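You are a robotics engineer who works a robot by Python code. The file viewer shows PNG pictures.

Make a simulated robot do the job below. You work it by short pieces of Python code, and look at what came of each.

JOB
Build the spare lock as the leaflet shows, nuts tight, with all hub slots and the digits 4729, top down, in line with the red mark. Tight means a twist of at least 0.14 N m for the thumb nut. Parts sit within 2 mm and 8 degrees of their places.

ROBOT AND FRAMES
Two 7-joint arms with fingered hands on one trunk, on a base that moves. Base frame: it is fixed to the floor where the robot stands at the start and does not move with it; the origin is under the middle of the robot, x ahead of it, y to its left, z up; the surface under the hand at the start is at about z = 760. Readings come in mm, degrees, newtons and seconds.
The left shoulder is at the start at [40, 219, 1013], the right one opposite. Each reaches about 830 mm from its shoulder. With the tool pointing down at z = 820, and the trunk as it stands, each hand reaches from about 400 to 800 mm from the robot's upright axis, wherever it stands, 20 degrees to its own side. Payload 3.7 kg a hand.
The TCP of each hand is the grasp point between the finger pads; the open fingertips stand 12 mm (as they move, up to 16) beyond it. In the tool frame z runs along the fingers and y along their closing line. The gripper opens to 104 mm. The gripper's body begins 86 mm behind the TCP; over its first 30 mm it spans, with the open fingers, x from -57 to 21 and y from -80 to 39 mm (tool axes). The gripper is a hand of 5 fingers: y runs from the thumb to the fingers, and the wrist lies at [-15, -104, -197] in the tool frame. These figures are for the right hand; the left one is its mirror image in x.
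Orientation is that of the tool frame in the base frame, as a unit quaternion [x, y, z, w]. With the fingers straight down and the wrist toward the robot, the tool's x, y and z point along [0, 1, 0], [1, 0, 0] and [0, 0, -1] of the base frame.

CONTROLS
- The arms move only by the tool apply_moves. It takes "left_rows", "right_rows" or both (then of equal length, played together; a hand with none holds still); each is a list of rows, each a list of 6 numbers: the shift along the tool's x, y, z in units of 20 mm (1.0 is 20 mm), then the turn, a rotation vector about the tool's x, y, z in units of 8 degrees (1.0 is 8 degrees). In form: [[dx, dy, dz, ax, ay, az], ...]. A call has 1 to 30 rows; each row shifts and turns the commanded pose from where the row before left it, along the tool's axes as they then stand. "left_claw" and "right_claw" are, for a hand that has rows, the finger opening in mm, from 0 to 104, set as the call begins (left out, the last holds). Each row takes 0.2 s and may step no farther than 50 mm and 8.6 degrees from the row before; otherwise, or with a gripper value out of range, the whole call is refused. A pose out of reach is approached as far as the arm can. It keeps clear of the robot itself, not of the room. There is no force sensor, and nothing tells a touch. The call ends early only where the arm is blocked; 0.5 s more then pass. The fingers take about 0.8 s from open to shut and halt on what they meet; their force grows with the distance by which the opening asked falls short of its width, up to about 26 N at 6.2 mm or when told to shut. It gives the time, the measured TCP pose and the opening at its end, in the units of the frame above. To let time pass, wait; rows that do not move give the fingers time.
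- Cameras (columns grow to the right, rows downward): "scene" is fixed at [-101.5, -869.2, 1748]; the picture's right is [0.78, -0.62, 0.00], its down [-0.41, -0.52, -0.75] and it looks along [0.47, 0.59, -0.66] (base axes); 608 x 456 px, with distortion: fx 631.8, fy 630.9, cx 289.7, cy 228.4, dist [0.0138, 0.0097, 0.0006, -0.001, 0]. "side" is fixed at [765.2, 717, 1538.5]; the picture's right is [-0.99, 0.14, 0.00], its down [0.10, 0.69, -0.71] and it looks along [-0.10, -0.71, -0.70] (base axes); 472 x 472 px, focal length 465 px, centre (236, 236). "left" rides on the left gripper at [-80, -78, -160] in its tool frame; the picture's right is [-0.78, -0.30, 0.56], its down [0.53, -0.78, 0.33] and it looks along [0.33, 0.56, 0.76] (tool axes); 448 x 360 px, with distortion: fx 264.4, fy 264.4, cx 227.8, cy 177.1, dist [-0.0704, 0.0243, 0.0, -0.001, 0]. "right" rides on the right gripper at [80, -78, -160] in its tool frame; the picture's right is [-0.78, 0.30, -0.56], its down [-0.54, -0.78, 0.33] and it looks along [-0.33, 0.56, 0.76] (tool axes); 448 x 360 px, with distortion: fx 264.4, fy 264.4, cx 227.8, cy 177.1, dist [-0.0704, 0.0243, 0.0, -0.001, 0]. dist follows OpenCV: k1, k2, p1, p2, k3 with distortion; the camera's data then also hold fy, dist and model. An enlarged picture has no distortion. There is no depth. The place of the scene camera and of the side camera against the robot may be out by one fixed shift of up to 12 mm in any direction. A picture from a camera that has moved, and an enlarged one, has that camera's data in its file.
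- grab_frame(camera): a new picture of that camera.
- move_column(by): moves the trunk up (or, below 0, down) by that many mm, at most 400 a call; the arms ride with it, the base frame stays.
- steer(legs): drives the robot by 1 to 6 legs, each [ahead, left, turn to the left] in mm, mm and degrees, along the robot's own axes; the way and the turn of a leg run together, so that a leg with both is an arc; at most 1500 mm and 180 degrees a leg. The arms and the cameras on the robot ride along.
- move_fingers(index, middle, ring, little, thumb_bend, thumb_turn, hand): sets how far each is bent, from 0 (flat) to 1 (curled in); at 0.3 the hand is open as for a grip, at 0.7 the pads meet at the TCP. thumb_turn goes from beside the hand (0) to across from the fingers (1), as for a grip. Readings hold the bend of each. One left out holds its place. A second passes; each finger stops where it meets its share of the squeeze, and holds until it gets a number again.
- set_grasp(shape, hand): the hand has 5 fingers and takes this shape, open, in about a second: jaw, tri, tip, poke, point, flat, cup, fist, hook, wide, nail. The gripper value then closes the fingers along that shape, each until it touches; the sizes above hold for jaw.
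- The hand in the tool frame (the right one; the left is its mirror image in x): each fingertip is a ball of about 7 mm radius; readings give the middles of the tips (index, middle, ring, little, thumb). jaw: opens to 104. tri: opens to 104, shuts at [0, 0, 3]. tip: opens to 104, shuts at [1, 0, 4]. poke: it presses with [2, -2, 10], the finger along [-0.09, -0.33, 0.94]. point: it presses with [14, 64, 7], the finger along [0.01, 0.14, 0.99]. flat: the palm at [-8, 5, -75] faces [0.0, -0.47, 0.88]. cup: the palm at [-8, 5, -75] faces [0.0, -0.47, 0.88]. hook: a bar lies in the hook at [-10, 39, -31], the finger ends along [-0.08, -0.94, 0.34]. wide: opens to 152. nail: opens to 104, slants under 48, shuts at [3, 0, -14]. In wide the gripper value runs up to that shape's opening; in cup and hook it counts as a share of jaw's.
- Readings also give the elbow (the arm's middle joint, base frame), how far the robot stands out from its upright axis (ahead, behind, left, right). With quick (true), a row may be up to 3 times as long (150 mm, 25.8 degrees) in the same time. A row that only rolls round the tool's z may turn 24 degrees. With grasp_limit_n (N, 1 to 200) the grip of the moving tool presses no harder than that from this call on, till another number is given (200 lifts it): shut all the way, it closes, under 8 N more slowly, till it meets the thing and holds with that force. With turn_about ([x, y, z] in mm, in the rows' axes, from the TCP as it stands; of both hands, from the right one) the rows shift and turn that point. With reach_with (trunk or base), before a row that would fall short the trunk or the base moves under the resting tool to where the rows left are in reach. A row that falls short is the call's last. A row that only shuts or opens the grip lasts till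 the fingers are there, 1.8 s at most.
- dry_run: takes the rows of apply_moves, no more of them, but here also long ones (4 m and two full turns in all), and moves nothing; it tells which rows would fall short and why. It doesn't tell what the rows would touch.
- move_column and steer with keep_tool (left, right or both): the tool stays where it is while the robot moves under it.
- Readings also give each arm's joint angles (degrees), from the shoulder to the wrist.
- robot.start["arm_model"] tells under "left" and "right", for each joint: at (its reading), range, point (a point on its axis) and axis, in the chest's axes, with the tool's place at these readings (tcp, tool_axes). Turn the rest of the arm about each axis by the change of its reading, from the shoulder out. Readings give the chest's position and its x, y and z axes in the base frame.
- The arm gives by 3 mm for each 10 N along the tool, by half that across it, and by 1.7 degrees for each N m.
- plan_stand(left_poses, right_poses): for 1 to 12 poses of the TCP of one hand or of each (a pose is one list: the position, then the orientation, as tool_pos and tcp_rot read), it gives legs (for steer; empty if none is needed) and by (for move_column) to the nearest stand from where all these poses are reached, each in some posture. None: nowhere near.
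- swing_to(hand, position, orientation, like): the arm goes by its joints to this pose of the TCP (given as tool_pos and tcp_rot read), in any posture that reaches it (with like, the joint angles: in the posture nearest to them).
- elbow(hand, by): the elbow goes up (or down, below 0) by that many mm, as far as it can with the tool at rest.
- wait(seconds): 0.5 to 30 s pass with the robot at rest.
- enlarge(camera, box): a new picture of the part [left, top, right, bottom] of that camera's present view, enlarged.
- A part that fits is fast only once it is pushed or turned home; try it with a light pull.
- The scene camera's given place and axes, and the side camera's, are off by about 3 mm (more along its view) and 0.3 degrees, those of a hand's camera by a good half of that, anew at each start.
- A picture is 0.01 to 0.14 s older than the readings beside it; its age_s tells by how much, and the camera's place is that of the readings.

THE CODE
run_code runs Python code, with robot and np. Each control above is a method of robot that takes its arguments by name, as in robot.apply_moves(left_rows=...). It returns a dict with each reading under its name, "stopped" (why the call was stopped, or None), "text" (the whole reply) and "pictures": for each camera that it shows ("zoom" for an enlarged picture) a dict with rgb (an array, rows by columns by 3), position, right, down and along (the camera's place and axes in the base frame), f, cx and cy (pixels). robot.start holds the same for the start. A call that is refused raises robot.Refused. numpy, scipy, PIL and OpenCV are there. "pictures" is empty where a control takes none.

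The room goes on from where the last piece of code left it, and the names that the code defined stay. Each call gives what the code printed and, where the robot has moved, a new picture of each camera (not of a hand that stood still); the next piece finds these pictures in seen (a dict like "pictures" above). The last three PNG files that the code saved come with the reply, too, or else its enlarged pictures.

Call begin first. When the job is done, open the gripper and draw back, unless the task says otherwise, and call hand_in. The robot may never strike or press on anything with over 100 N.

Request:
begin()

```text
The code runs in /workdir/runs/start0.
clock: 0.0
left_tool_pos: [453.8, -22.1, 1029.3]
left_tcp_rot: [0.707, 0.707, -0.001, -0.001]
left_width: 103.4
left_shape: jaw
left_bend: [0.3, 0.3, 0.3, 0.3, 0.3, 0.97]
left_fingertips: [[-6.3, 58.5, 2.3], [11.0, 59.3, 4.8], [27.8, 60.0, 0.0], [43.5, 57.0, -19.3], [-0.2, -59.2, 2.2]]
left_joint angles: [100.7, 8.7, -60.7, 96.3, 64.2, -115.2, 75.0]
left_elbow: [350.3, 249.3, 1081.6]
right_tool_pos: [440.9, -390.5, 1040.1]
right_tcp_rot: [0.707, 0.707, 0.0, -0.002]
right_width: 103.5
right_shape: jaw
right_bend: [0.3, 0.3, 0.3, 0.3, 0.3, 0.97]
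right_fingertips: [[6.2, 57.9, 2.5], [-11.6, 59.1, 3.0], [-28.4, 58.8, 0.6], [-42.6, 57.3, -18.7], [0.1, -59.5, 1.5]]
right_joint angles: [-4.0, 117.2, 25.7, 101.7, 107.3, -68.7, 23.7]
right_elbow: [68.8, -497.1, 1159.4]
trunk travel left (down, up): [-250.0, 221.0]
robot x, y, heading: [-1.5, 0.8, -0.1]
stands out: [530.0, 419.0, 313.0, 574.0]
chest position: [0.5, -1.5, 1012.4]
chest axes: [[1.0, 0.0, -0.001], [0.0, 1.0, 0.0019], [0.001, -0.0019, 1.0]]
at 0 s; pictures: scene, right, left, side
```

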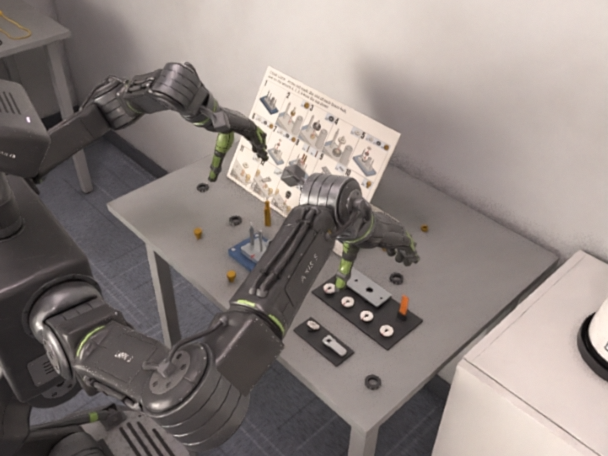

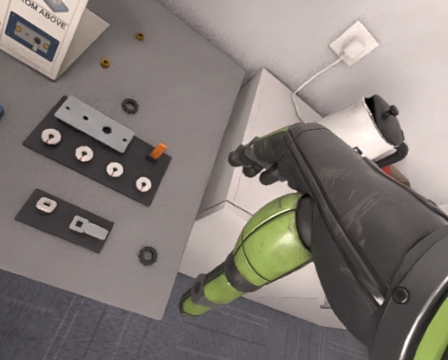

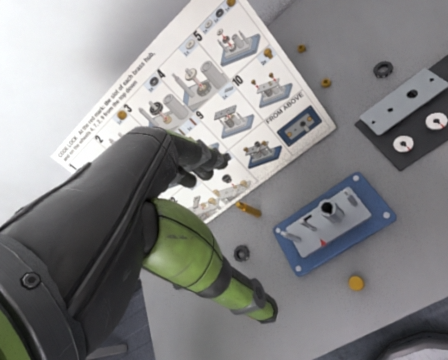

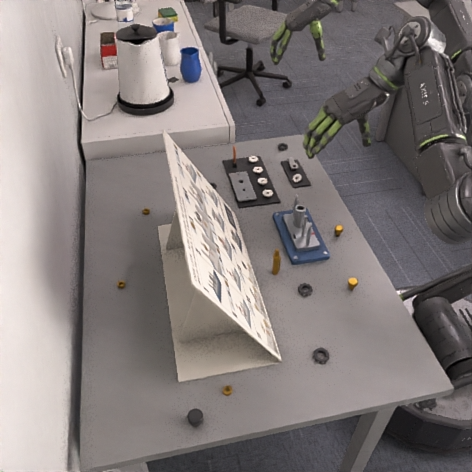

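```python
import numpy as np, cv2
from PIL import Image
print(robot.start.keys())
for k,v in robot.start['pictures'].items():
    print(k,{a:(b if a!='rgb' else b.shape) for a,b in v.items()})
print(robot.start['arm_model'])
r=robot.enlarge(camera='scene',box=[220,60,410,230])
print(r['text'])
print({a:(b if a!='rgb' else b.shape) for a,b in r['pictures']['zoom'].items()})
```

```text
dict_keys(['stopped', 'text', 'clock', 'left_tool_pos', 'left_tcp_rot', 'left_width', 'left_shape', 'left_bend', 'left_fingertips', 'left_joint angles', 'left_elbow', 'right_tool_pos', 'right_tcp_rot', 'right_width', 'right_shape', 'right_bend', 'right_fingertips', 'right_joint angles', 'right_elbow', 'trunk travel left (down, up)', 'robot x, y, heading', 'stands out', 'chest position', 'chest axes', 'pictures', 'arm_model'])
scene {'position': array([-101.5, -869.2, 1748. ]), 'right': array([ 0.7809, -0.6246,  0.    ]), 'down': array([-0.4122, -0.5153, -0.7513]), 'along': array([ 0.4693,  0.5867, -0.6599]), 'f': 631.8, 'cx': 289.7, 'cy': 228.4, 'fy': 630.9, 'dist': array([ 0.0138,  0.0097,  0.0006, -0.001 ,  0.    ]), 'model': 'radial', 'age_s': 0.084, 'rgb': (456, 608, 3)}
right {'position': array([ 364.2, -311.8, 1200.1]), 'right': array([ 0.2982, -0.7768,  0.5547]), 'down': array([-0.7772, -0.535 , -0.3313]), 'along': array([ 0.5541, -0.3323, -0.7632]), 'f': 264.4, 'cx': 227.8, 'cy': 177.1, 'fy': 264.4, 'dist': array([-0.0704,  0.0243,  0.    , -0.001 ,  0.    ]), 'model': 'radial', 'age_s': 0.036, 'rgb': (360, 448, 3)}
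left {'position': array([ 376.1, -101.9, 1191.3]), 'right': array([-0.2967, -0.7758, -0.5568]), 'down': array([-0.7774,  0.5349, -0.3311]), 'along': array([ 0.5546,  0.3346, -0.7618]), 'f': 264.4, 'cx': 227.8, 'cy': 177.1, 'fy': 264.4, 'dist': array([-0.0704,  0.0243,  0.    , -0.001 ,  0.    ]), 'model': 'radial', 'age_s': 0.039, 'rgb': (360, 448, 3)}
side {'position': array([ 765.2,  717. , 1538.5]), 'right': array([-0.9898,  0.1425,  0.    ]), 'down': array([ 0.0997,  0.6925, -0.7145]), 'along': array([-0.1018, -0.7072, -0.6996]), 'f': 465.4, 'cx': 236.0, 'cy': 236.0, 'age_s': 0.063, 'rgb': (472, 472, 3)}
{'left': {'at': [100.68, 8.72, -60.73, 96.34, 64.24, -115.17, 74.98], 'range': [[-66.0, 170.0], [-23.0, 147.0], [-147.0, 147.0], [2.0, 144.0], [-164.0, 164.0], [-115.0, 115.0], [-172.0, 172.0]], 'point': [[39.0, 152.5, 0.3], [39.0, 221.0, 0.2], [131.4, 235.5, 17.7], [347.8, 252.0, 68.7], [360.7, 171.3, 118.7], [347.1, -2.4, 214.9], [380.2, -2.6, 171.0]], 'axis': [[0.0, -1.0, 0.0019], [-0.1863, 0.0018, 0.9825], [-0.9711, -0.1519, -0.1838], [0.2353, -0.4848, -0.8424], [0.0687, 0.8728, -0.4832], [-0.7709, -0.261, -0.581], [-0.6023, 0.0021, 0.7983]], 'slides': [False, False, False, False, False, False, False], 'tcp': [451.6, -18.0, 17.8], 'tool_axes': [[-0.0002, 1.0, -0.0028], [1.0, 0.0002, 0.0006], [0.0006, -0.0028, -1.0]]}, 'right': {'at': [-3.98, 117.19, 25.72, 101.7, 107.3, -68.74, 23.67], 'range': [[-66.0, 170.0], [-23.0, 147.0], [-147.0, 147.0], [2.0, 144.0], [-164.0, 164.0], [-115.0, 115.0], [-172.0, 172.0]], 'point': [[39.0, -148.7, 0.9], [39.0, -217.2, 1.0], [41.9, -301.8, 44.6], [67.4, -495.1, 152.7], [156.0, -476.6, 183.9], [335.1, -401.9, 228.4], [368.3, -402.0, 184.5]], 'axis': [[0.0, -1.0, 0.0019], [-0.9977, 0.0001, 0.0683], [0.0312, -0.8886, 0.4576], [-0.3782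, 0.4133, 0.8283], [0.8996, 0.3751, 0.2236], [0.3208, -0.9151, 0.2442], [0.6022, -0.0019, -0.7983]], 'slides': [False, False, False, False, False, False, False], 'tcp': [439.7, -387.4, 31.2], 'tool_axes': [[-0.0003, 1.0, -0.0026], [1.0, 0.0003, 0.0005], [0.0005, -0.0026, -1.0]]}}
2.67 times; it has an f, cx and cy of its own
{'position': array([-101.5, -869.2, 1748. ]), 'right': array([ 0.7809, -0.6246,  0.    ]), 'down': array([-0.4122, -0.5153, -0.7513]), 'along': array([ 0.4693,  0.5867, -0.6599]), 'f': 1686.9, 'cx': 236.2, 'cy': 450.1, 'age_s': 0.084, 'rgb': (454, 608, 3)}
at 0 s; pictures: 002_zoom.png
```

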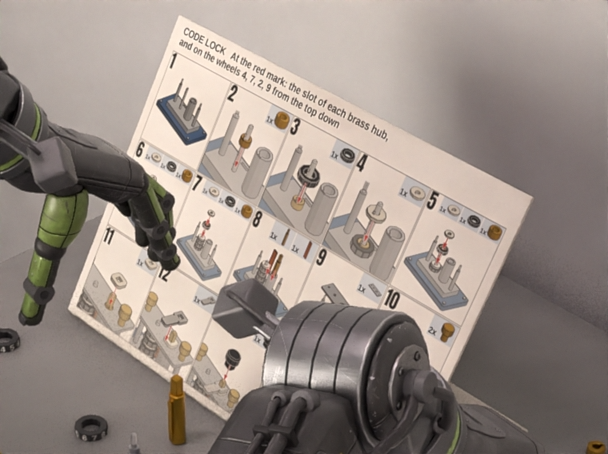

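```python
import time, os
print(os.getcwd(), os.listdir('.'))
def Z(cam,box,name=None):
    r=robot.enlarge(camera=cam,box=[int(b) for b in box])
    p=r['pictures']['zoom']
    if name: Image.fromarray(p['rgb']).save(name)
    return p
a=Z('left',[150,10,350,200])
b=Z('left',[260,150,410,300])
c=Z('right',[10,80,190,270])
```

```text
/workdir/runs/start0 ['now.json', '.link', '.new', '.mark', '.shown', 'printed.txt', 'pics']
at 0 s; pictures: 003_zoom.png, 004_zoom.png, 005_zoom.png
```

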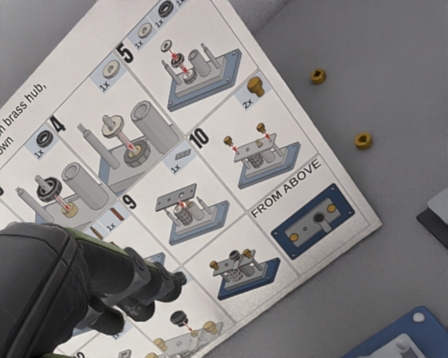

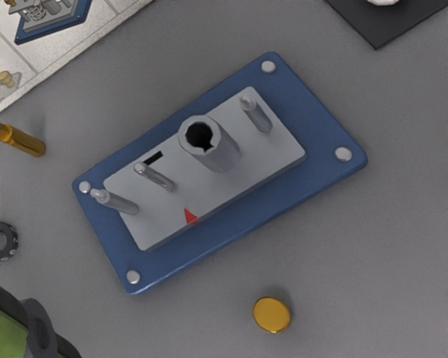

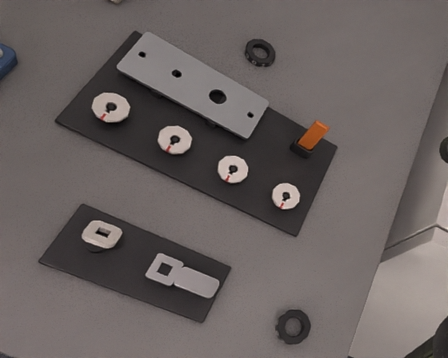

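```python
helpers = r'''
import numpy as np, cv2, time, datetime, os, pickle
from PIL import Image, ImageDraw
from scipy.spatial.transform import Rotation as Rot
np.set_printoptions(precision=2,suppress=True,linewidth=160)
S={}
def upd(r):
    for k,v in r.items():
        if k not in('pictures','text'): S[k]=v
    if r.get('stopped'): print('STOPPED:',r['stopped'])
    return r
def pose(h):
    return np.array(S[h+'_tool_pos'],float), Rot.from_quat(S[h+'_tcp_rot']).as_matrix()
def mkrows(p0,R0,p1,R1,step=30.,astep=7.,n=None):
    rv=Rot.from_matrix(R0.T@R1).as_rotvec()
    if n is None:
        n=max(1,int(np.ceil(np.linalg.norm(p1-p0)/step)),int(np.ceil(np.degrees(np.linalg.norm(rv))/astep)))
    rows=[];R=R0.copy()
    for i in range(n):
        d=R.T@((p1-p0)/n)
        rows.append(list(map(float,np.r_[d/20.,np.degrees(rv/n)/8.])))
        R=R@Rot.from_rotvec(rv/n).as_matrix()
    return rows
def Z(cam,box,name=None):
    r=robot.enlarge(camera=cam,box=[int(round(b)) for b in box])
    p=r['pictures']['zoom']
    if name: Image.fromarray(p['rgb']).save(name)
    return p
def G(cam):
    r=robot.grab_frame(camera=cam); 
    return r['pictures'][cam]
def proj(c,P):
    P=np.atleast_2d(np.array(P,float))-c['position']
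    x=P@c['right'];y=P@c['down'];z=P@c['along']
    x=x/z;y=y/z
    if c.get('dist') is not None:
        k1,k2,p1,p2,k3=c['dist'];r2=x*x+y*y;s=1+k1*r2+k2*r2*r2+k3*r2**3
        x,y=x*s+2*p1*x*y+p2*(r2+2*x*x), y*s+p1*(r2+2*y*y)+2*p2*x*y
    o=np.c_[c['f']*x+c['cx'],c.get('fy',c['f'])*y+c['cy']]
    return o[0] if len(o)==1 else o
def ray(c,uv):
    x=(uv[0]-c['cx'])/c['f'];y=(uv[1]-c['cy'])/c.get('fy',c['f'])
    if c.get('dist') is not None:
        q=cv2.undistortPoints(np.array([[[x,y]]],float),np.eye(3),np.array(c['dist'],float))[0,0];x,y=q
    d=x*c['right']+y*c['down']+c['along'];return np.array(c['position']),d/np.linalg.norm(d)
def onz(c,uv,z):
    o,d=ray(c,uv);return o+d*(z-o[2])/d[2]
def tri(*obs):
    A=np.zeros((3,3));b=np.zeros(3);rs=[]
    for c,uv in obs:
        o,d=ray(c,uv);M=np.eye(3)-np.outer(d,d);A+=M;b+=M@o;rs.append((o,M))
    P=np.linalg.solve(A,b);return P,[round(float(np.linalg.norm(M@(P-o))),2) for o,M in rs]
def Rz(a): return Rot.from_euler('z',a,degrees=True).as_matrix()
def Rx(a): return Rot.from_euler('x',a,degrees=True).as_matrix()
def Ry(a): return Rot.from_euler('y',a,degrees=True).as_matrix()
RD=np.array([[0,1,0],[1,0,0],[0,0,-1.]]).T
def down(a): return Rz(a)@RD
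def Q(R): return [float(x) for x in Rot.from_matrix(R).as_quat()]
'''
open('helpers.py','w').write(helpers); exec(helpers)
upd(robot.start)
CMD={h:pose(h) for h in('left','right')}
def mv(h,p=None,R=None,claw=None,step=30.,astep=7.,n=None,dry=False,pad=0,**kw):
    p0,R0=CMD[h]
    p1=p0 if p is None else np.array(p,float); R1=R0 if R is None else R
    rows=mkrows(p0,R0,p1,R1,step,astep,n)+[[0.]*6]*pad
    if dry:
        r=robot.dry_run(**{h+'_rows':rows[:30] if len(rows)<=30 else mkrows(p0,R0,p1,R1,n=30)}); print(r['text']); return r
    for i in range(0,len(rows),30):
        a={h+'_rows':rows[i:i+30]}
        if claw is not None and i==0: a[h+'_claw']=float(claw)
        r=upd(robot.apply_moves(**a,**kw))
        if r['stopped']: break
    CMD[h]=(p1,R1)
    pm,Rm=pose(h)
    ea=np.degrees(Rot.from_matrix(Rm@R1.T).as_rotvec())
    print(h,'at',pm,'err',pm-p1,'ang',ea,'w',S[h+'_width'])
    if r['stopped']: CMD[h]=pose(h)
    return r
r=mv('left',[430,250,1050],dry=True)
r=mv('right',[400,-560,950],dry=True)
```

```text
every row is in reach
left fingertips at the last pose, as now bent (base frame): [[487.0, 245.0, 1048.0], [488.0, 262.0, 1047.0], [489.0, 279.0, 1051.0], [486.0, 294.0, 1070.0], [370.0, 251.0, 1049.0]]
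every row is in reach
right fingertips at the last pose, as now bent (base frame): [[458.0, -554.0, 949.0], [459.0, -571.0, 948.0], [459.0, -588.0, 952.0], [457.0, -603.0, 971.0], [341.0, -560.0, 950.0]]
at 0 s; pictures: scene, side
```

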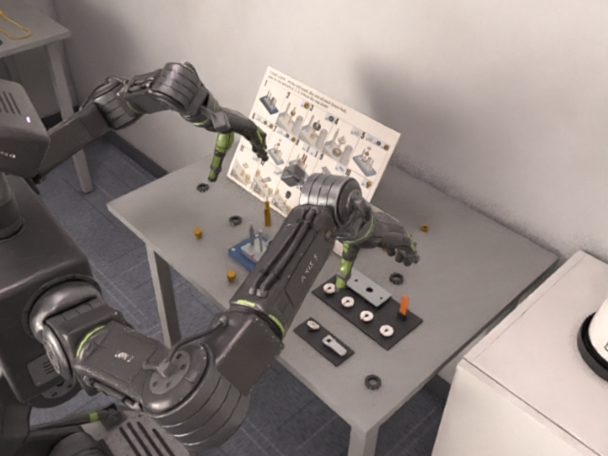

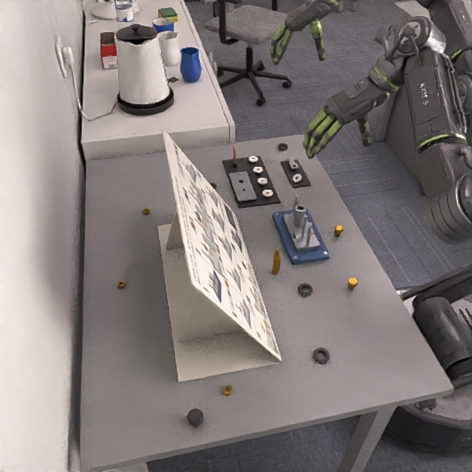

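```python
sc=seen['scene'];sd=seen['side']
for n,a,b in [('cab front',(461,358),(235,125)),('cab back',(581,252),(83,143)),('leaf TL',(268,66),(189,283)),('leaf TR',(401,133),(165,131)),('leaf BL',(227,177),(281,359)),('tbl L front',(107,205),(454,394)),('tbl R front',(366,431),(305,135)),('tube',(258,233),(300,209))]:
    print(n,*tri((sc,a),(sd,b)))
for n,a in [('nut1',(198,235)),('nut2',(231,277)),('wheel1',(203,188)),('wheel2',(235,221)),('wheel3',(396,279)),('wheel4',(373,382)),('pin',(268,223))]:
    print(n,onz(sc,a,763))
```

```text
cab front [ 593.2  -505.06  798.13] [1.02, 1.02]
cab back [1036.22 -478.87  789.68] [3.11, 3.11]
leaf TL [ 763.64  285.93 1021.06] [8.35, 8.35]
leaf TR [ 789.98 -131.47 1021.56] [1.11, 1.11]
leaf BL [608.92 271.51 757.09] [6.65, 6.65]
tbl L front [313.11 376.53 743.85] [3.8, 3.8]
tbl R front [ 375.39 -487.35  753.97] [0.74, 0.74]
tube [494.67 -40.06 844.65] [16.52, 16.52]
nut1 [417.36 121.94 763.  ]
nut2 [399.49 -38.89 763.  ]
wheel1 [524.14 266.39 763.  ]
wheel2 [513.55 109.32 763.  ]
wheel3 [ 674.92 -266.94  763.  ]
wheel4 [ 450.26 -426.01  763.  ]
pin [570.79  54.14 763.  ]
at 0 s; pictures: none, as the robot has not moved
```

```python
r=mv('left',[430,330,1050])
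r=mv('right',[330,-560,900],down(-40))
print(r['text'])
```

```text
left at [ 427.9  330.7 1048. ] err [-2.1  0.7 -2. ] ang [0. 0. 0.] w 103.4
right at [ 330.8 -561.   900.3] err [ 0.8 -1.   0.3] ang [-0.21 -0.1   0.16] w 103.7
clock: 5.4
left_tool_pos: [427.1, 329.1, 1048.8]
left_tcp_rot: [0.707, 0.707, -0.001, -0.001]
left_width: 103.4
left_shape: jaw
left_bend: [0.3, 0.3, 0.3, 0.3, 0.3, 0.97]
left_fingertips: [[-6.3, 58.5, 2.3], [11.0, 59.3, 4.8], [27.8, 60.0, 0.0], [43.5, 57.0, -19.3], [-0.2, -59.2, 2.2]]
left_joint angles: [111.9, 69.3, -68.6, 108.9, 87.3, -98.6, 38.4]
left_elbow: [162.3, 508.8, 1069.8]
right_tool_pos: [330.8, -561.0, 900.3]
right_tcp_rot: [0.906, 0.424, 0.0, 0.002]
right_width: 103.7
right_shape: jaw
right_bend: [0.3, 0.3, 0.3, 0.3, 0.3, 0.97]
right_fingertips: [[6.2, 57.9, 2.5], [-11.6, 59.1, 3.0], [-28.4, 58.8, 0.6], [-42.6, 57.3, -18.7], [0.1, -59.5, 1.5]]
right_joint angles: [-11.4, 65.2, 52.1, 115.8, 52.8, -105.6, 33.1]
right_elbow: [28.7, -515.5, 897.3]
right joints allow a turn about the tool's z of: [40.0, -190.0]
trunk travel left (down, up): [-250.0, 221.0]
robot x, y, heading: [-1.5, 0.8, -0.1]
stands out: [503.0, 419.0, 580.0, 641.0]
chest position: [-0.2, 0.4, 1012.0]
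chest axes: [[1.0, 0.0, 0.0002], [0.0, 1.0, 0.0006], [-0.0002, -0.0006, 1.0]]
at 5 s; pictures: scene, right, left, side
```

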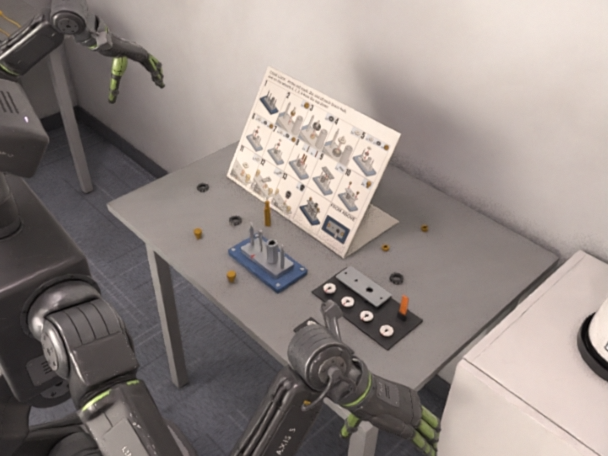

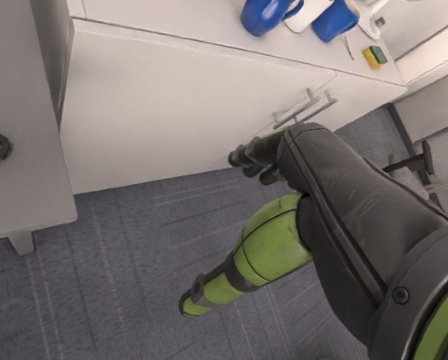

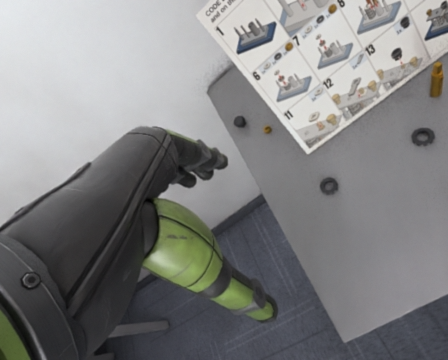

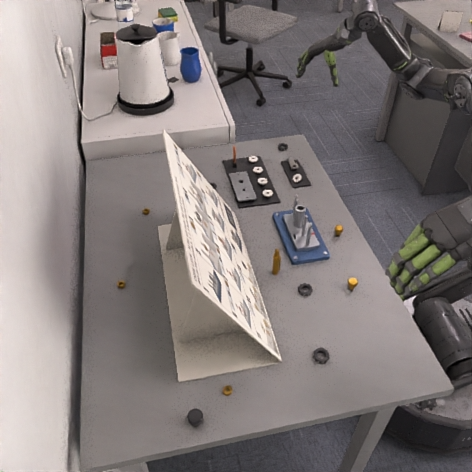

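```python
sc=seen['scene']
cams=[]
for y in (60,125,190):
    for x in (220,310):
        cams.append(Z('scene',[x,y,x+101,y+76]))
# rectify by homography in undistorted normalised coords
def norm(c,uv):
    o,d=ray(c,uv); return np.array([d@c['right'],d@c['down']])/(d@c['along'])
cor=np.array([norm(sc,u) for u in [(268,66),(401,133),(343,258),(227,177)]],np.float32)
W,H=1500,1060
Hm=cv2.getPerspectiveTransform(np.float32([[0,0],[W,0],[W,H],[0,H]]),cor)
out=np.zeros((H,W,3),np.uint8)
for c in cams:
    K=np.array([[c['f'],0,c['cx']],[0,c['f'],c['cy']],[0,0,1]])
    w=cv2.warpPerspective(c['rgb'],K@Hm,(W,H),flags=cv2.WARP_INVERSE_MAP|cv2.INTER_CUBIC)
    m=cv2.warpPerspective(np.ones(c['rgb'].shape[:2],np.uint8),K@Hm,(W,H),flags=cv2.WARP_INVERSE_MAP|cv2.INTER_NEAREST)
    m=cv2.erode(m,np.ones((7,7),np.uint8))>0
    out[m]=w[m]
Image.fromarray(out).save('leaf.png')
```

```text
at 5 s; pictures: leaf.png
```

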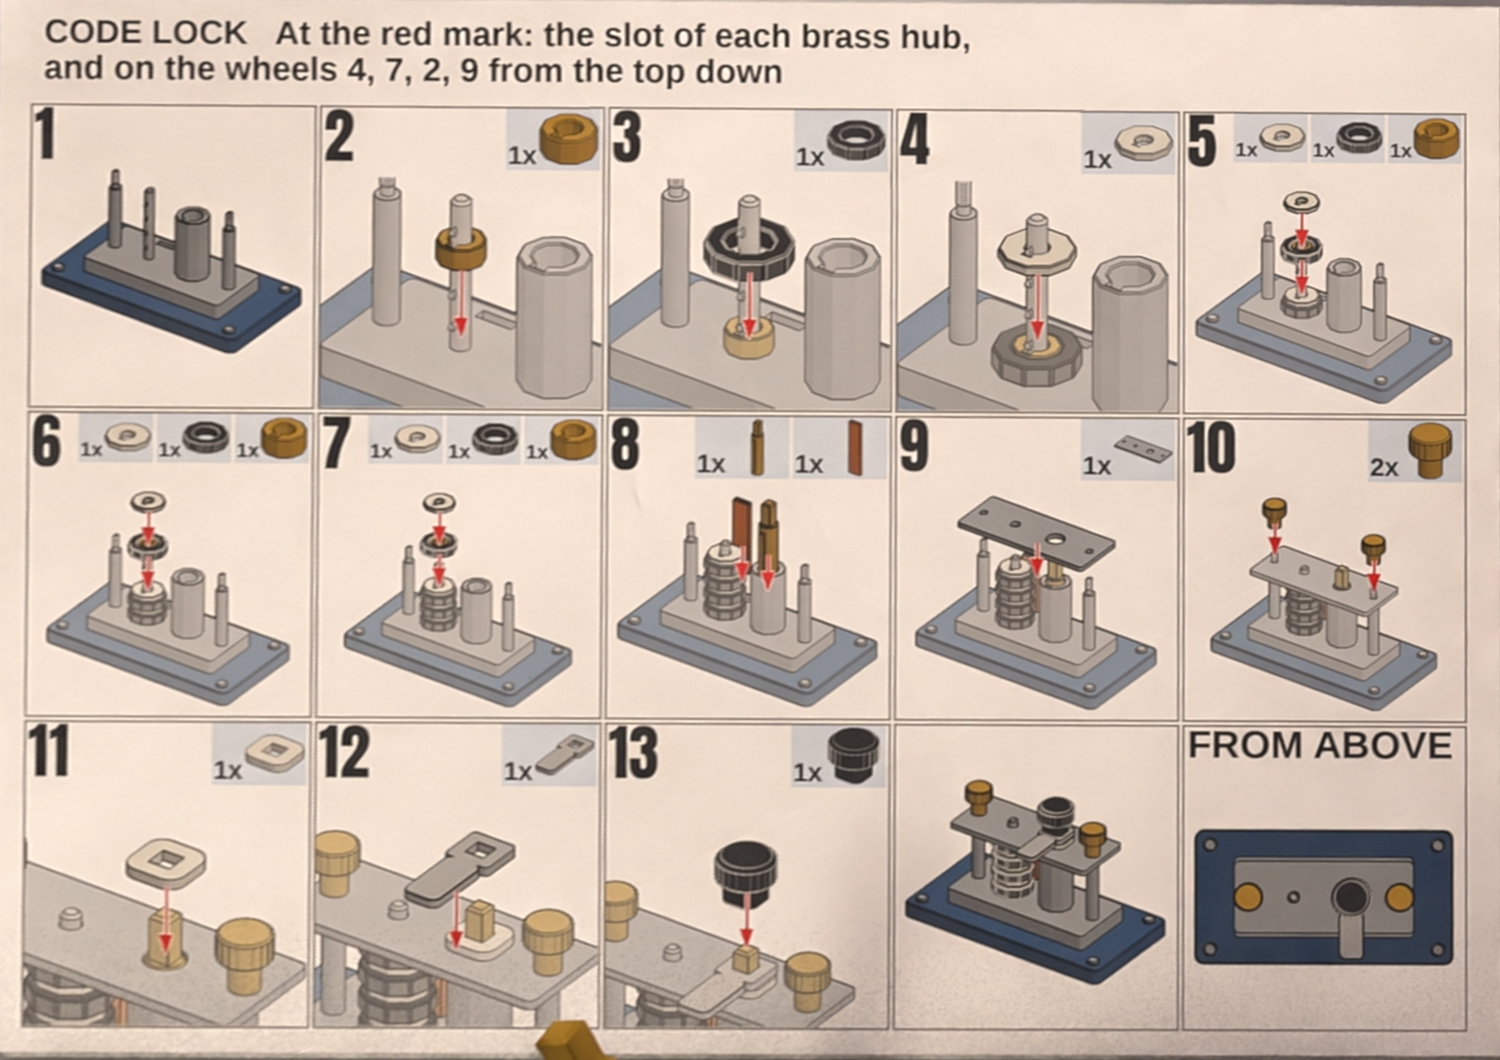

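```python
a=Z('scene',[218,200,319,300])
b=Z('side',[260,190,345,275])
c=Z('side',[215,130,325,215])
```

```text
at 5 s; pictures: 018_zoom.png, 019_zoom.png, 020_zoom.png
```

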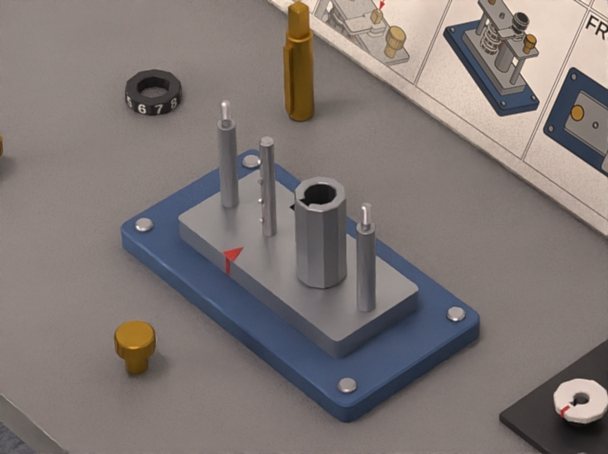

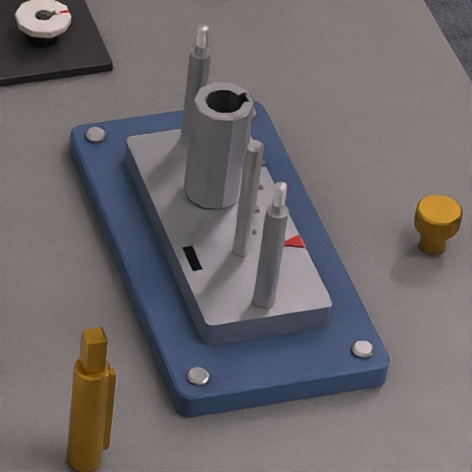

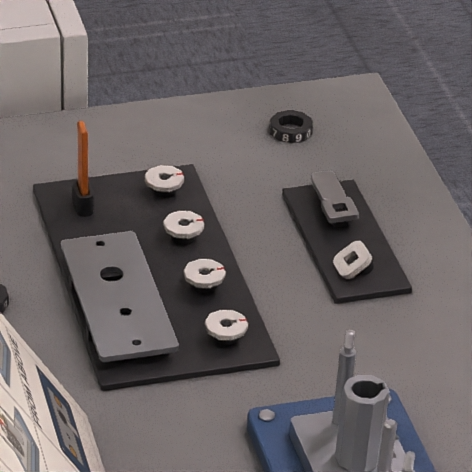

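```python
a=Z('side',[170,360,250,440])
b=Z('side',[95,200,185,295])
c=Z('scene',[370,210,471,290])
```

```text
at 5 s; pictures: 021_zoom.png, 022_zoom.png, 023_zoom.png
```

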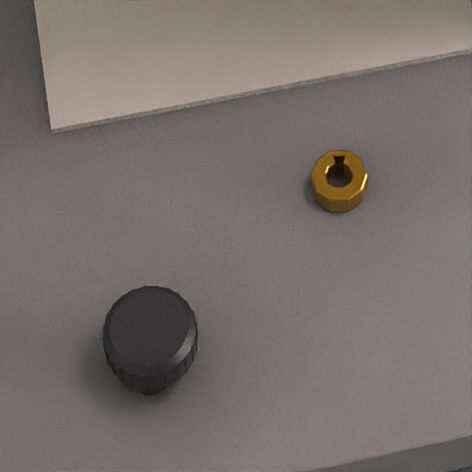

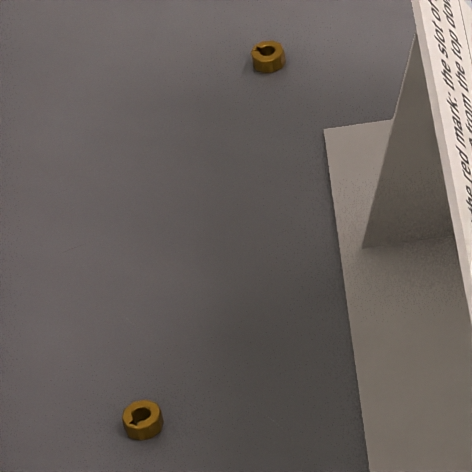

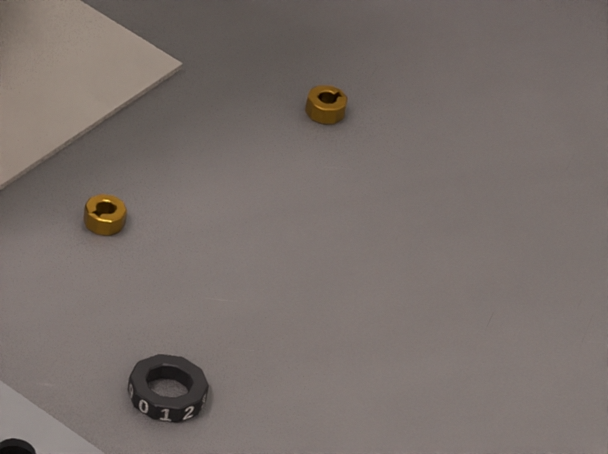

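```python
sc=G('scene');sd=G('side')
for n,a in [('hubA',(385,247)),('hubB',(424,228)),('stand back R',(400,222)),('leaf BR',(343,258)),('w1',(329,289)),('w2',(347,302)),('w3',(366,316)),('w4',(386,331)),('strip',(403,315)),('sq',(313,325)),('cam',(334,344))]:
    print(n,onz(sc,a,762))
for n,a in [('hubB',(146,211)),('hubC',(121,284)),('hubD',(227,390)),('black',(195,424)),('stand back L',(178,381)),('stand back R',(158,225)),('leafBL',(281,359)),('tbl back R',(85,163)),('tbl back L',(81,470))]:
    print(n,onz(sd,a,762))
Image.fromarray(Z('side',[150,120,300,400])['rgb']).save('a.png')
```

```text
hubA [ 729.69 -179.19  762.  ]
hubB [ 848.86 -189.93  762.  ]
stand back R [ 820.36 -139.25  762.  ]
leaf BR [ 630.18 -146.05  762.  ]
w1 [ 542.72 -197.95  762.  ]
w2 [ 547.54 -249.3   762.  ]
w3 [ 551.9  -301.76  762.  ]
w4 [ 555.82 -355.02  762.  ]
strip [ 612.87 -347.04  762.  ]
sq [ 452.06 -252.3   762.  ]
cam [ 453.14 -314.59  762.  ]
hubB [ 864.14 -189.54  762.  ]
hubC [918.9   43.23 762.  ]
hubD [724.   318.14 762.  ]
black [785.37 371.26 762.  ]
stand back L [809.5  288.25 762.  ]
stand back R [ 835.41 -133.13  762.  ]
leafBL [615.61 270.9  762.  ]
tbl back R [1034.42 -422.33  762.  ]
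tbl back L [969.05 418.91 762.  ]
at 5 s; pictures: a.png
```

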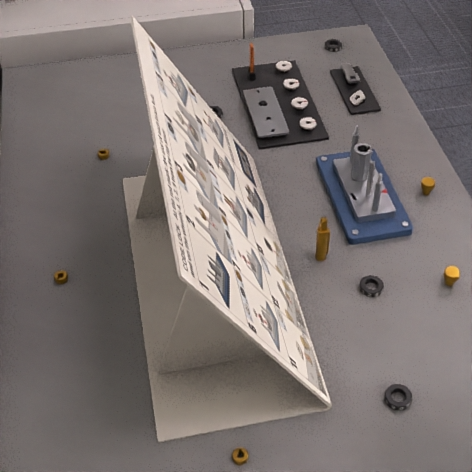

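```python
r=upd(robot.set_grasp(shape='nail',hand='left'))
print(r['text'])
r=mv('left',[420,70,930],down(0),claw=30)
print(r['text'])
```

```text
clock: 6.3
left_tool_pos: [427.1, 329.4, 1048.8]
left_tcp_rot: [0.707, 0.707, -0.001, -0.001]
left_width: 98.4
left_shape: nail
left_bend: [0.31, 0.92, 0.92, 0.92, 0.3, 0.97]
left_fingertips: [[-0.3, 57.8, 1.2], [9.0, -2.4, -45.0], [26.4, -7.7, -50.6], [37.0, -8.9, -55.1], [-0.2, -59.2, 2.2]]
left_joint angles: [111.9, 69.3, -68.6, 108.9, 87.3, -98.6, 38.4]
left_elbow: [162.3, 508.8, 1069.8]
right_tool_pos: [329.7, -560.4, 901.5]
right_tcp_rot: [0.906, 0.423, 0.002, 0.002]
right_width: 103.7
right_shape: jaw
right_bend: [0.3, 0.3, 0.3, 0.3, 0.3, 0.97]
right_fingertips: [[6.2, 57.9, 2.5], [-11.6, 59.1, 3.0], [-28.4, 58.8, 0.6], [-42.6, 57.3, -18.7], [0.1, -59.5, 1.5]]
right_joint angles: [-11.2, 65.3, 52.0, 115.7, 52.9, -105.7, 33.3]
right_elbow: [28.7, -515.5, 897.3]
trunk travel left (down, up): [-250.0, 221.0]
robot x, y, heading: [-1.5, 0.8, -0.1]
stands out: [494.0, 419.0, 580.0, 641.0]
chest position: [-0.1, 0.5, 1012.0]
chest axes: [[1.0, 0.0, 0.0001], [0.0, 1.0, 0.0005], [-0.0001, -0.0005, 1.0]]
left at [418.7  71.6 930.4] err [-1.3  1.6  0.4] ang [-0.16 -0.16  0.  ] w 30.1
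clock: 9.5
left_tool_pos: [418.7, 71.6, 930.4]
left_tcp_rot: [0.707, 0.707, 0.0, 0.002]
left_width: 30.1
left_shape: nail
left_bend: [0.7, 0.93, 0.95, 0.96, 0.5, 1.0]
left_fingertips: [[-1.7, 23.5, -13.5], [9.9, -3.8, -46.9], [25.5, -6.8, -54.1], [36.2, -8.5, -61.3], [-2.1, -23.5, -14.5]]
left_joint angles: [104.4, 33.5, -80.7, 123.5, 72.1, -97.2, 87.4]
left_elbow: [304.1, 379.8, 1087.1]
right_tool_pos: [330.1, -560.8, 901.1]
right_tcp_rot: [0.906, 0.423, 0.002, 0.002]
right_width: 103.7
right_shape: jaw
right_bend: [0.3, 0.3, 0.3, 0.3, 0.3, 0.97]
right_fingertips: [[6.2, 57.9, 2.5], [-11.6, 59.1, 3.0], [-28.4, 58.8, 0.6], [-42.6, 57.3, -18.7], [0.1, -59.5, 1.5]]
right_joint angles: [-11.1, 65.6, 52.0, 115.7, 53.1, -105.9, 33.4]
right_elbow: [28.0, -514.5, 892.9]
left joints allow a turn about the tool's z of: [230.0, -130.0]
trunk travel left (down, up): [-250.0, 221.0]
robot x, y, heading: [-1.5, 0.8, -0.1]
stands out: [483.0, 420.0, 441.0, 641.0]
chest position: [0.7, -2.6, 1012.2]
chest axes: [[1.0, 0.0, -0.0003], [0.0, 1.0, 0.0015], [0.0003, -0.0015, 1.0]]
at 10 s; pictures: scene, left, side
```

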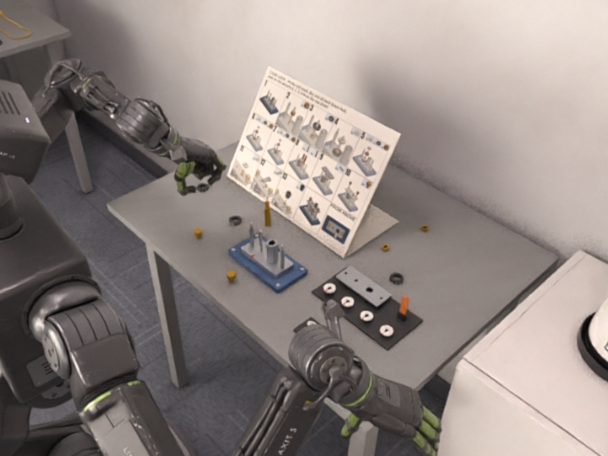

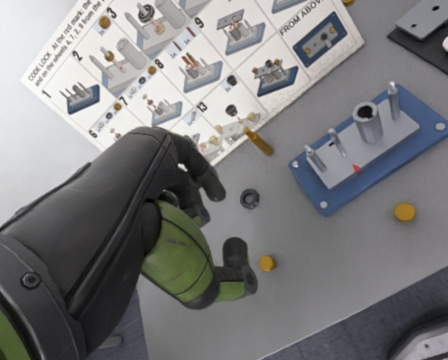

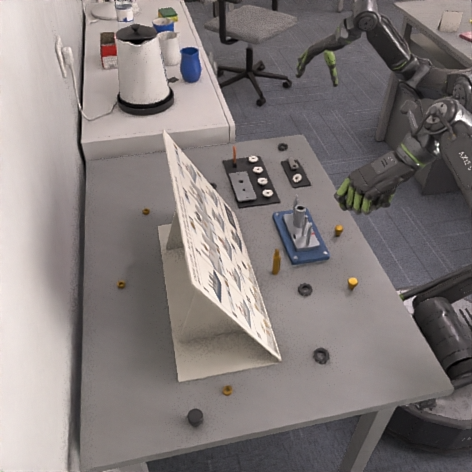

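```python
a=Z('left',[160,150,280,310])
b=Z('left',[290,70,420,200])
c=Z('scene',[150,135,250,210])
```

```text
at 10 s; pictures: 030_zoom.png, 031_zoom.png, 032_zoom.png
```

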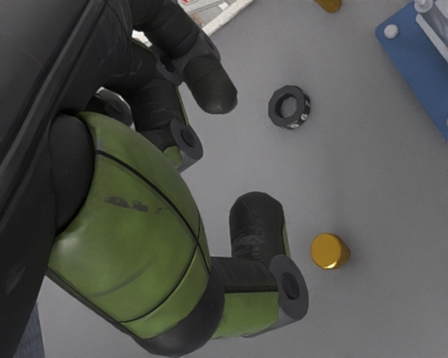

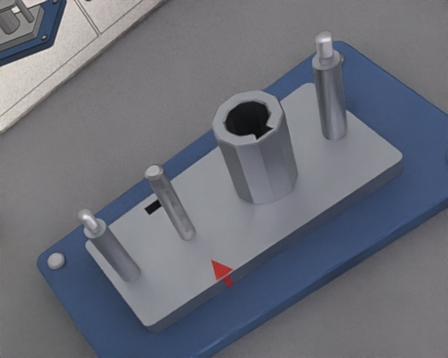

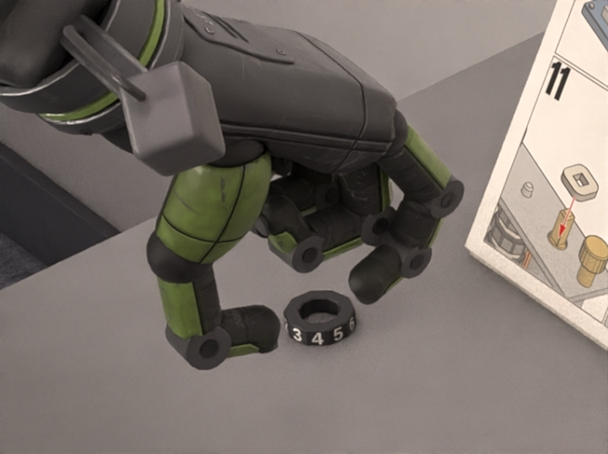

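```python
ims=[]
def snap():
    a=Z('left',[160,150,300,310])['rgb'];c=Z('scene',[150,135,250,215])['rgb']
    c=cv2.resize(c,(int(c.shape[1]*a.shape[0]/c.shape[0]),a.shape[0]))
    return np.hstack([a,c])
r=mv('left',claw=16);print(S['left_fingertips'],S['left_bend']);ims.append(snap())
upd(robot.set_grasp(shape='tip',hand='left'))
r=mv('left',claw=30);print(S['left_fingertips'],S['left_bend']);ims.append(snap())
r=mv('left',claw=16);print(S['left_fingertips'],S['left_bend']);ims.append(snap())
upd(robot.set_grasp(shape='tri',hand='left'))
r=mv('left',claw=20);print(S['left_fingertips'],S['left_bend']);ims.append(snap())
Image.fromarray(np.vstack([np.hstack(ims[:2]),np.hstack(ims[2:])])).save('a.png')
```

```text
left at [418.7  71.5 930.1] err [-1.3  1.5  0.1] ang [ 0.   -0.16  0.  ] w 16.2
[[-2.9, 15.5, -13.0], [8.8, -4.1, -47.9], [25.5, -6.8, -54.1], [37.2, -7.9, -61.9], [-2.8, -15.9, -16.5]] [0.73, 0.93, 0.95, 0.97, 0.5, 1.0]
left at [418.7  71.5 930.1] err [-1.3  1.5  0.1] ang [ 0.   -0.16  0.  ] w 30.4
[[-0.7, 21.7, 4.0], [9.0, -4.0, -46.9], [25.5, -6.8, -54.1], [36.6, -8.6, -60.9], [0.6, -22.4, 3.0]] [0.58, 0.93, 0.95, 0.96, 0.58, 1.0]
left at [418.7  71.5 930.1] err [-1.3  1.5  0.1] ang [ 0.   -0.16  0.  ] w 16.7
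[[-0.5, 15.0, 3.8], [9.3, -3.0, -46.9], [24.7, -7.3, -56.0], [36.1, -7.8, -62.3], [-0.2, -16.0, 3.0]] [0.64, 0.93, 0.95, 0.96, 0.63, 1.0]
left at [418.7  71.5 930.1] err [-1.3  1.5  0.1] ang [ 0.   -0.16  0.  ] w 20.5
[[-7.7, 15.3, 1.9], [9.4, 16.3, 3.0], [24.7, -7.3, -56.0], [37.3, -7.6, -61.3], [0.0, -13.6, 1.9]] [0.65, 0.64, 0.96, 0.96, 0.63, 1.0]
at 18 s; pictures: scene, left, side, a.png
```

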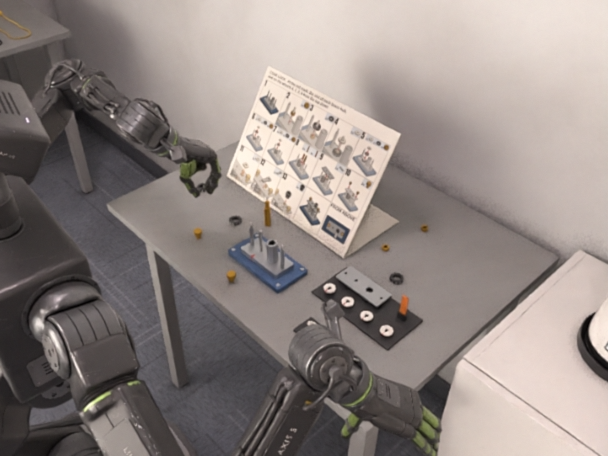

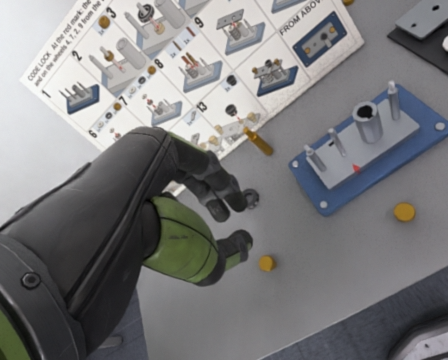

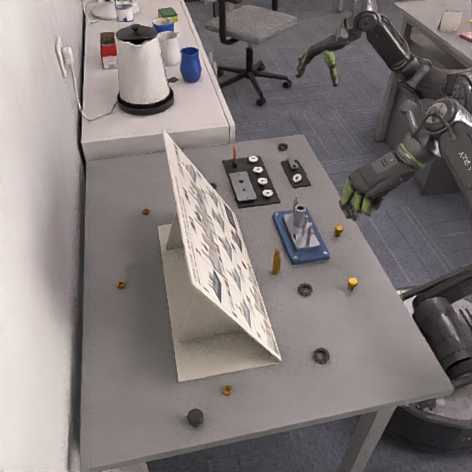

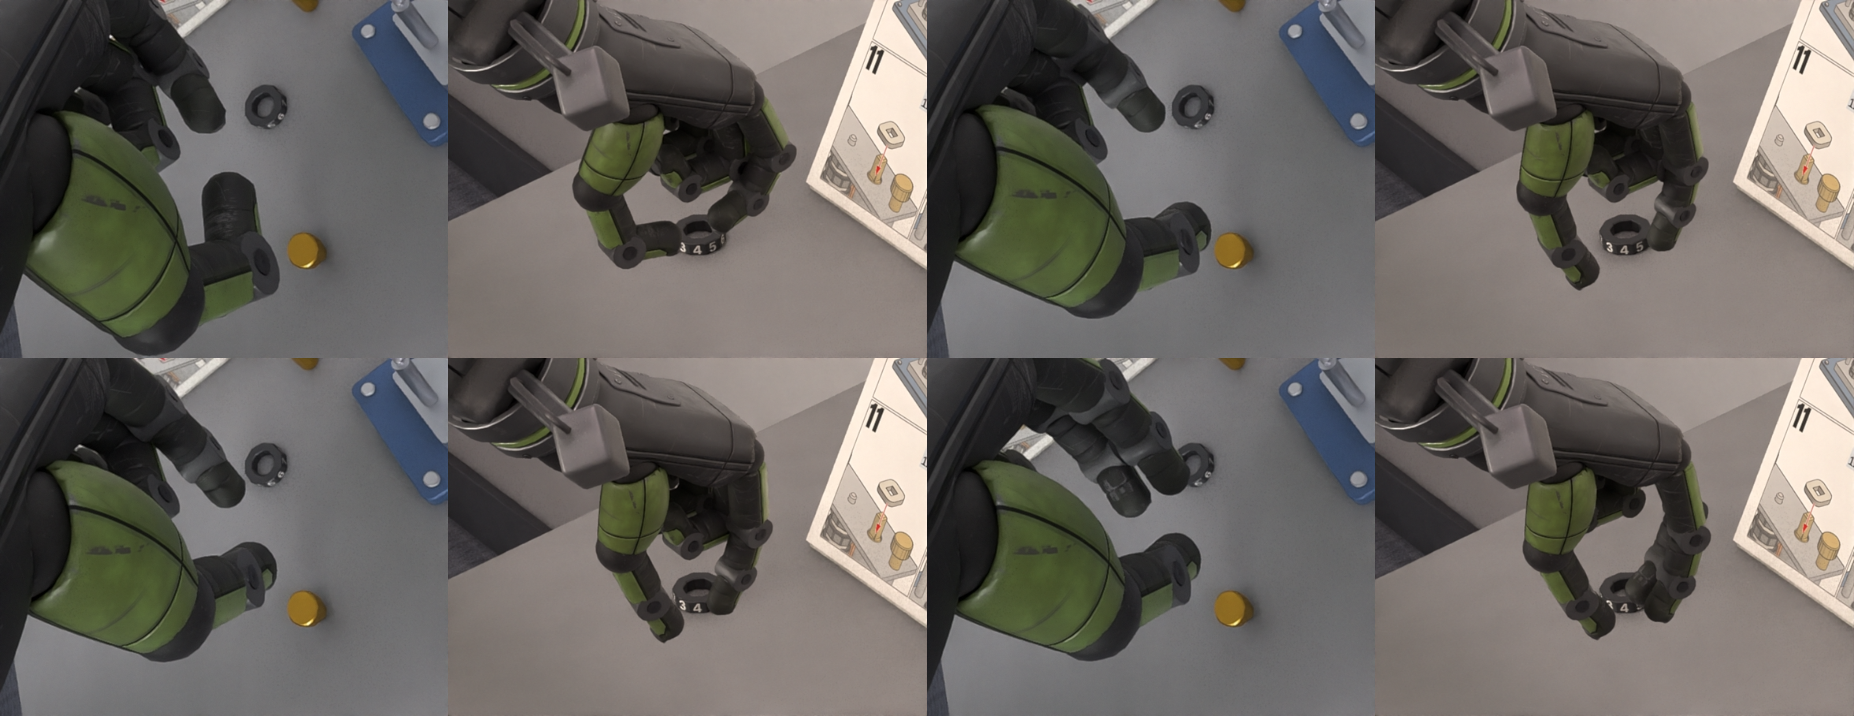

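```python
h2=r'''
SIZE={'scene':(608,456),'side':(472,472),'left':(448,360),'right':(448,360)}
def big(cam,box,mag=6.):
    """stitched, undistorted picture of box at about mag times"""
    W,H=SIZE[cam];bw,bh=int(np.ceil(W/mag)),int(np.ceil(H/mag))
    x0,y0,x1,y1=box
    x0=max(0,x0);y0=max(0,y0);x1=min(W,x1);y1=min(H,y1)
    def span(a,b,w,M):
        if b-a<=w: 
            s=int(round(min(max(0,(a+b-w)/2),M-w)));return [s]
        n=int(np.ceil((b-a-w)/(w-5)))+1
        return [int(round(v)) for v in np.linspace(a,b-w,n)]
    ps=[Z(cam,[x,y,x+bw,y+bh]) for y in span(y0,y1,bh,H) for x in span(x0,x1,bw,W)]
    if len(ps)==1:
        c=dict(ps[0]);c['cam']=cam;return c
    f=np.mean([p['f'] for p in ps])
    ext=np.array([[-p['cx']/p['f'],-p['cy']/p['f'],(p['rgb'].shape[1]-p['cx'])/p['f'],(p['rgb'].shape[0]-p['cy'])/p['f']] for p in ps])*f
    cx=-ext[:,0].min();cy=-ext[:,1].min();w=int(ext[:,2].max()+cx);h=int(ext[:,3].max()+cy)
    acc=np.zeros((h,w,3),np.float32);ws=np.zeros((h,w),np.float32)
    for p in ps:
        s=f/p['f'];M=np.array([[s,0,cx-s*p['cx']],[0,s,cy-s*p['cy']]])
        hh,ww=p['rgb'].shape[:2]
        wt=(np.minimum(np.minimum(np.arange(ww)+.1,ww-.9-np.arange(ww))[None,:],np.minimum(np.arange(hh)+.1,hh-.9-np.arange(hh))[:,None])).astype(np.float32)
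        wt=cv2.warpAffine(wt,M,(w,h));im=cv2.warpAffine(p['rgb'].astype(np.float32),M,(w,h),flags=cv2.INTER_CUBIC,borderMode=cv2.BORDER_REPLICATE)
        acc+=im*wt[...,None];ws+=wt
    c=dict(ps[0]);c.update(rgb=np.clip(acc/np.maximum(ws,1e-6)[...,None],0,255).astype(np.uint8),f=f,cx=cx,cy=cy,cam=cam)
    return c
def camnow(cam):
    return G(cam)
def look(cam,P,rad,mag=6.):
    """sharp picture round the point P, rad in mm"""
    c=G(cam);u=proj(c,P);d=(np.array(P)-c['position'])@c['along'];r=rad*c['f']/d
    o=big(cam,[u[0]-r,u[1]-r,u[0]+r,u[1]+r],mag)
    if cam in('left','right'): o['tcp']=pose(cam)
    return o
def crop(c,box,s=1.):
    x0,y0,x1,y1=box
    M=np.array([[s,0,-x0*s],[0,s,-y0*s]],float)
    o=dict(c);o['rgb']=cv2.warpAffine(c['rgb'],M,(int((x1-x0)*s),int((y1-y0)*s)),flags=cv2.INTER_CUBIC)
    o['f']=c['f']*s;o['cx']=(c['cx']-x0)*s;o['cy']=(c['cy']-y0)*s
    if 'fy' in c:o['fy']=c['fy']*s
    return o
def cropP(c,P,rad,size=600):
    u=proj(c,P);d=(np.array(P)-c['position'])@c['along'];r=rad*c['f']/d
    return crop(c,[u[0]-r,u[1]-r,u[0]+r,u[1]+r],size/(2*r)+1e-9)
def gam(im,g):
    return (255*(im/255.)**g).astype(np.uint8) if g!=1 else im.copy()
def draw(c,lines=(),pts=(),g=1,grid=0,col=(0,255,0)):
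    im=np.ascontiguousarray(gam(c['rgb'],g))
    for L in lines:
        u=np.atleast_2d(proj(c,L));cv2.polylines(im,[np.round(u*16).astype(np.int32)],False,col,1,cv2.LINE_AA,4)
    for P in pts:
        u=proj(c,P);cv2.drawMarker(im,(int(round(u[0])),int(round(u[1]))),(0,255,255),cv2.MARKER_CROSS,9,1)
    if grid:
        for x in range(0,im.shape[1],grid):
            cv2.line(im,(x,0),(x,8),(255,255,0),1);cv2.putText(im,str(x),(x+2,18),0,.35,(255,255,0),1)
        for y in range(0,im.shape[0],grid):
            cv2.line(im,(0,y),(8,y),(255,255,0),1);cv2.putText(im,str(y),(10,y+4),0,.35,(255,255,0),1)
    return im
def show(ims,name='a.png',cols=None):
    if not isinstance(ims,(list,tuple)): ims=[ims]
    ims=[i['rgb'] if isinstance(i,dict) else i for i in ims]
    cols=cols or len(ims);h=max(i.shape[0] for i in ims);w=max(i.shape[1] for i in ims)
    rows=(len(ims)+cols-1)//cols;o=np.zeros((rows*h,cols*w,3),np.uint8)
    for k,i in enumerate(ims): o[k//cols*h:k//cols*h+i.shape[0],k%cols*w:k%cols*w+i.shape[1]]=i
    Image.fromarray(o).save(name)
'''
open('h2.py','w').write(h2);exec(h2)
upd(robot.set_grasp(shape='tip',hand='left'))
mv('left',[440,30,915],down(0),claw=16)
t=time.time()
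V={}
V['L1']=look('left',[510,-10,805],95)
print(time.time()-t,V['L1']['rgb'].shape)
show(draw(V['L1'],grid=100))
```

```text
left at [438.5  28.5 915.1] err [-1.5 -1.5  0.1] ang [0. 0. 0.] w 53.1
32.3583619594574 (991, 992, 3)
at 21 s; pictures: scene, left, side, a.png
```

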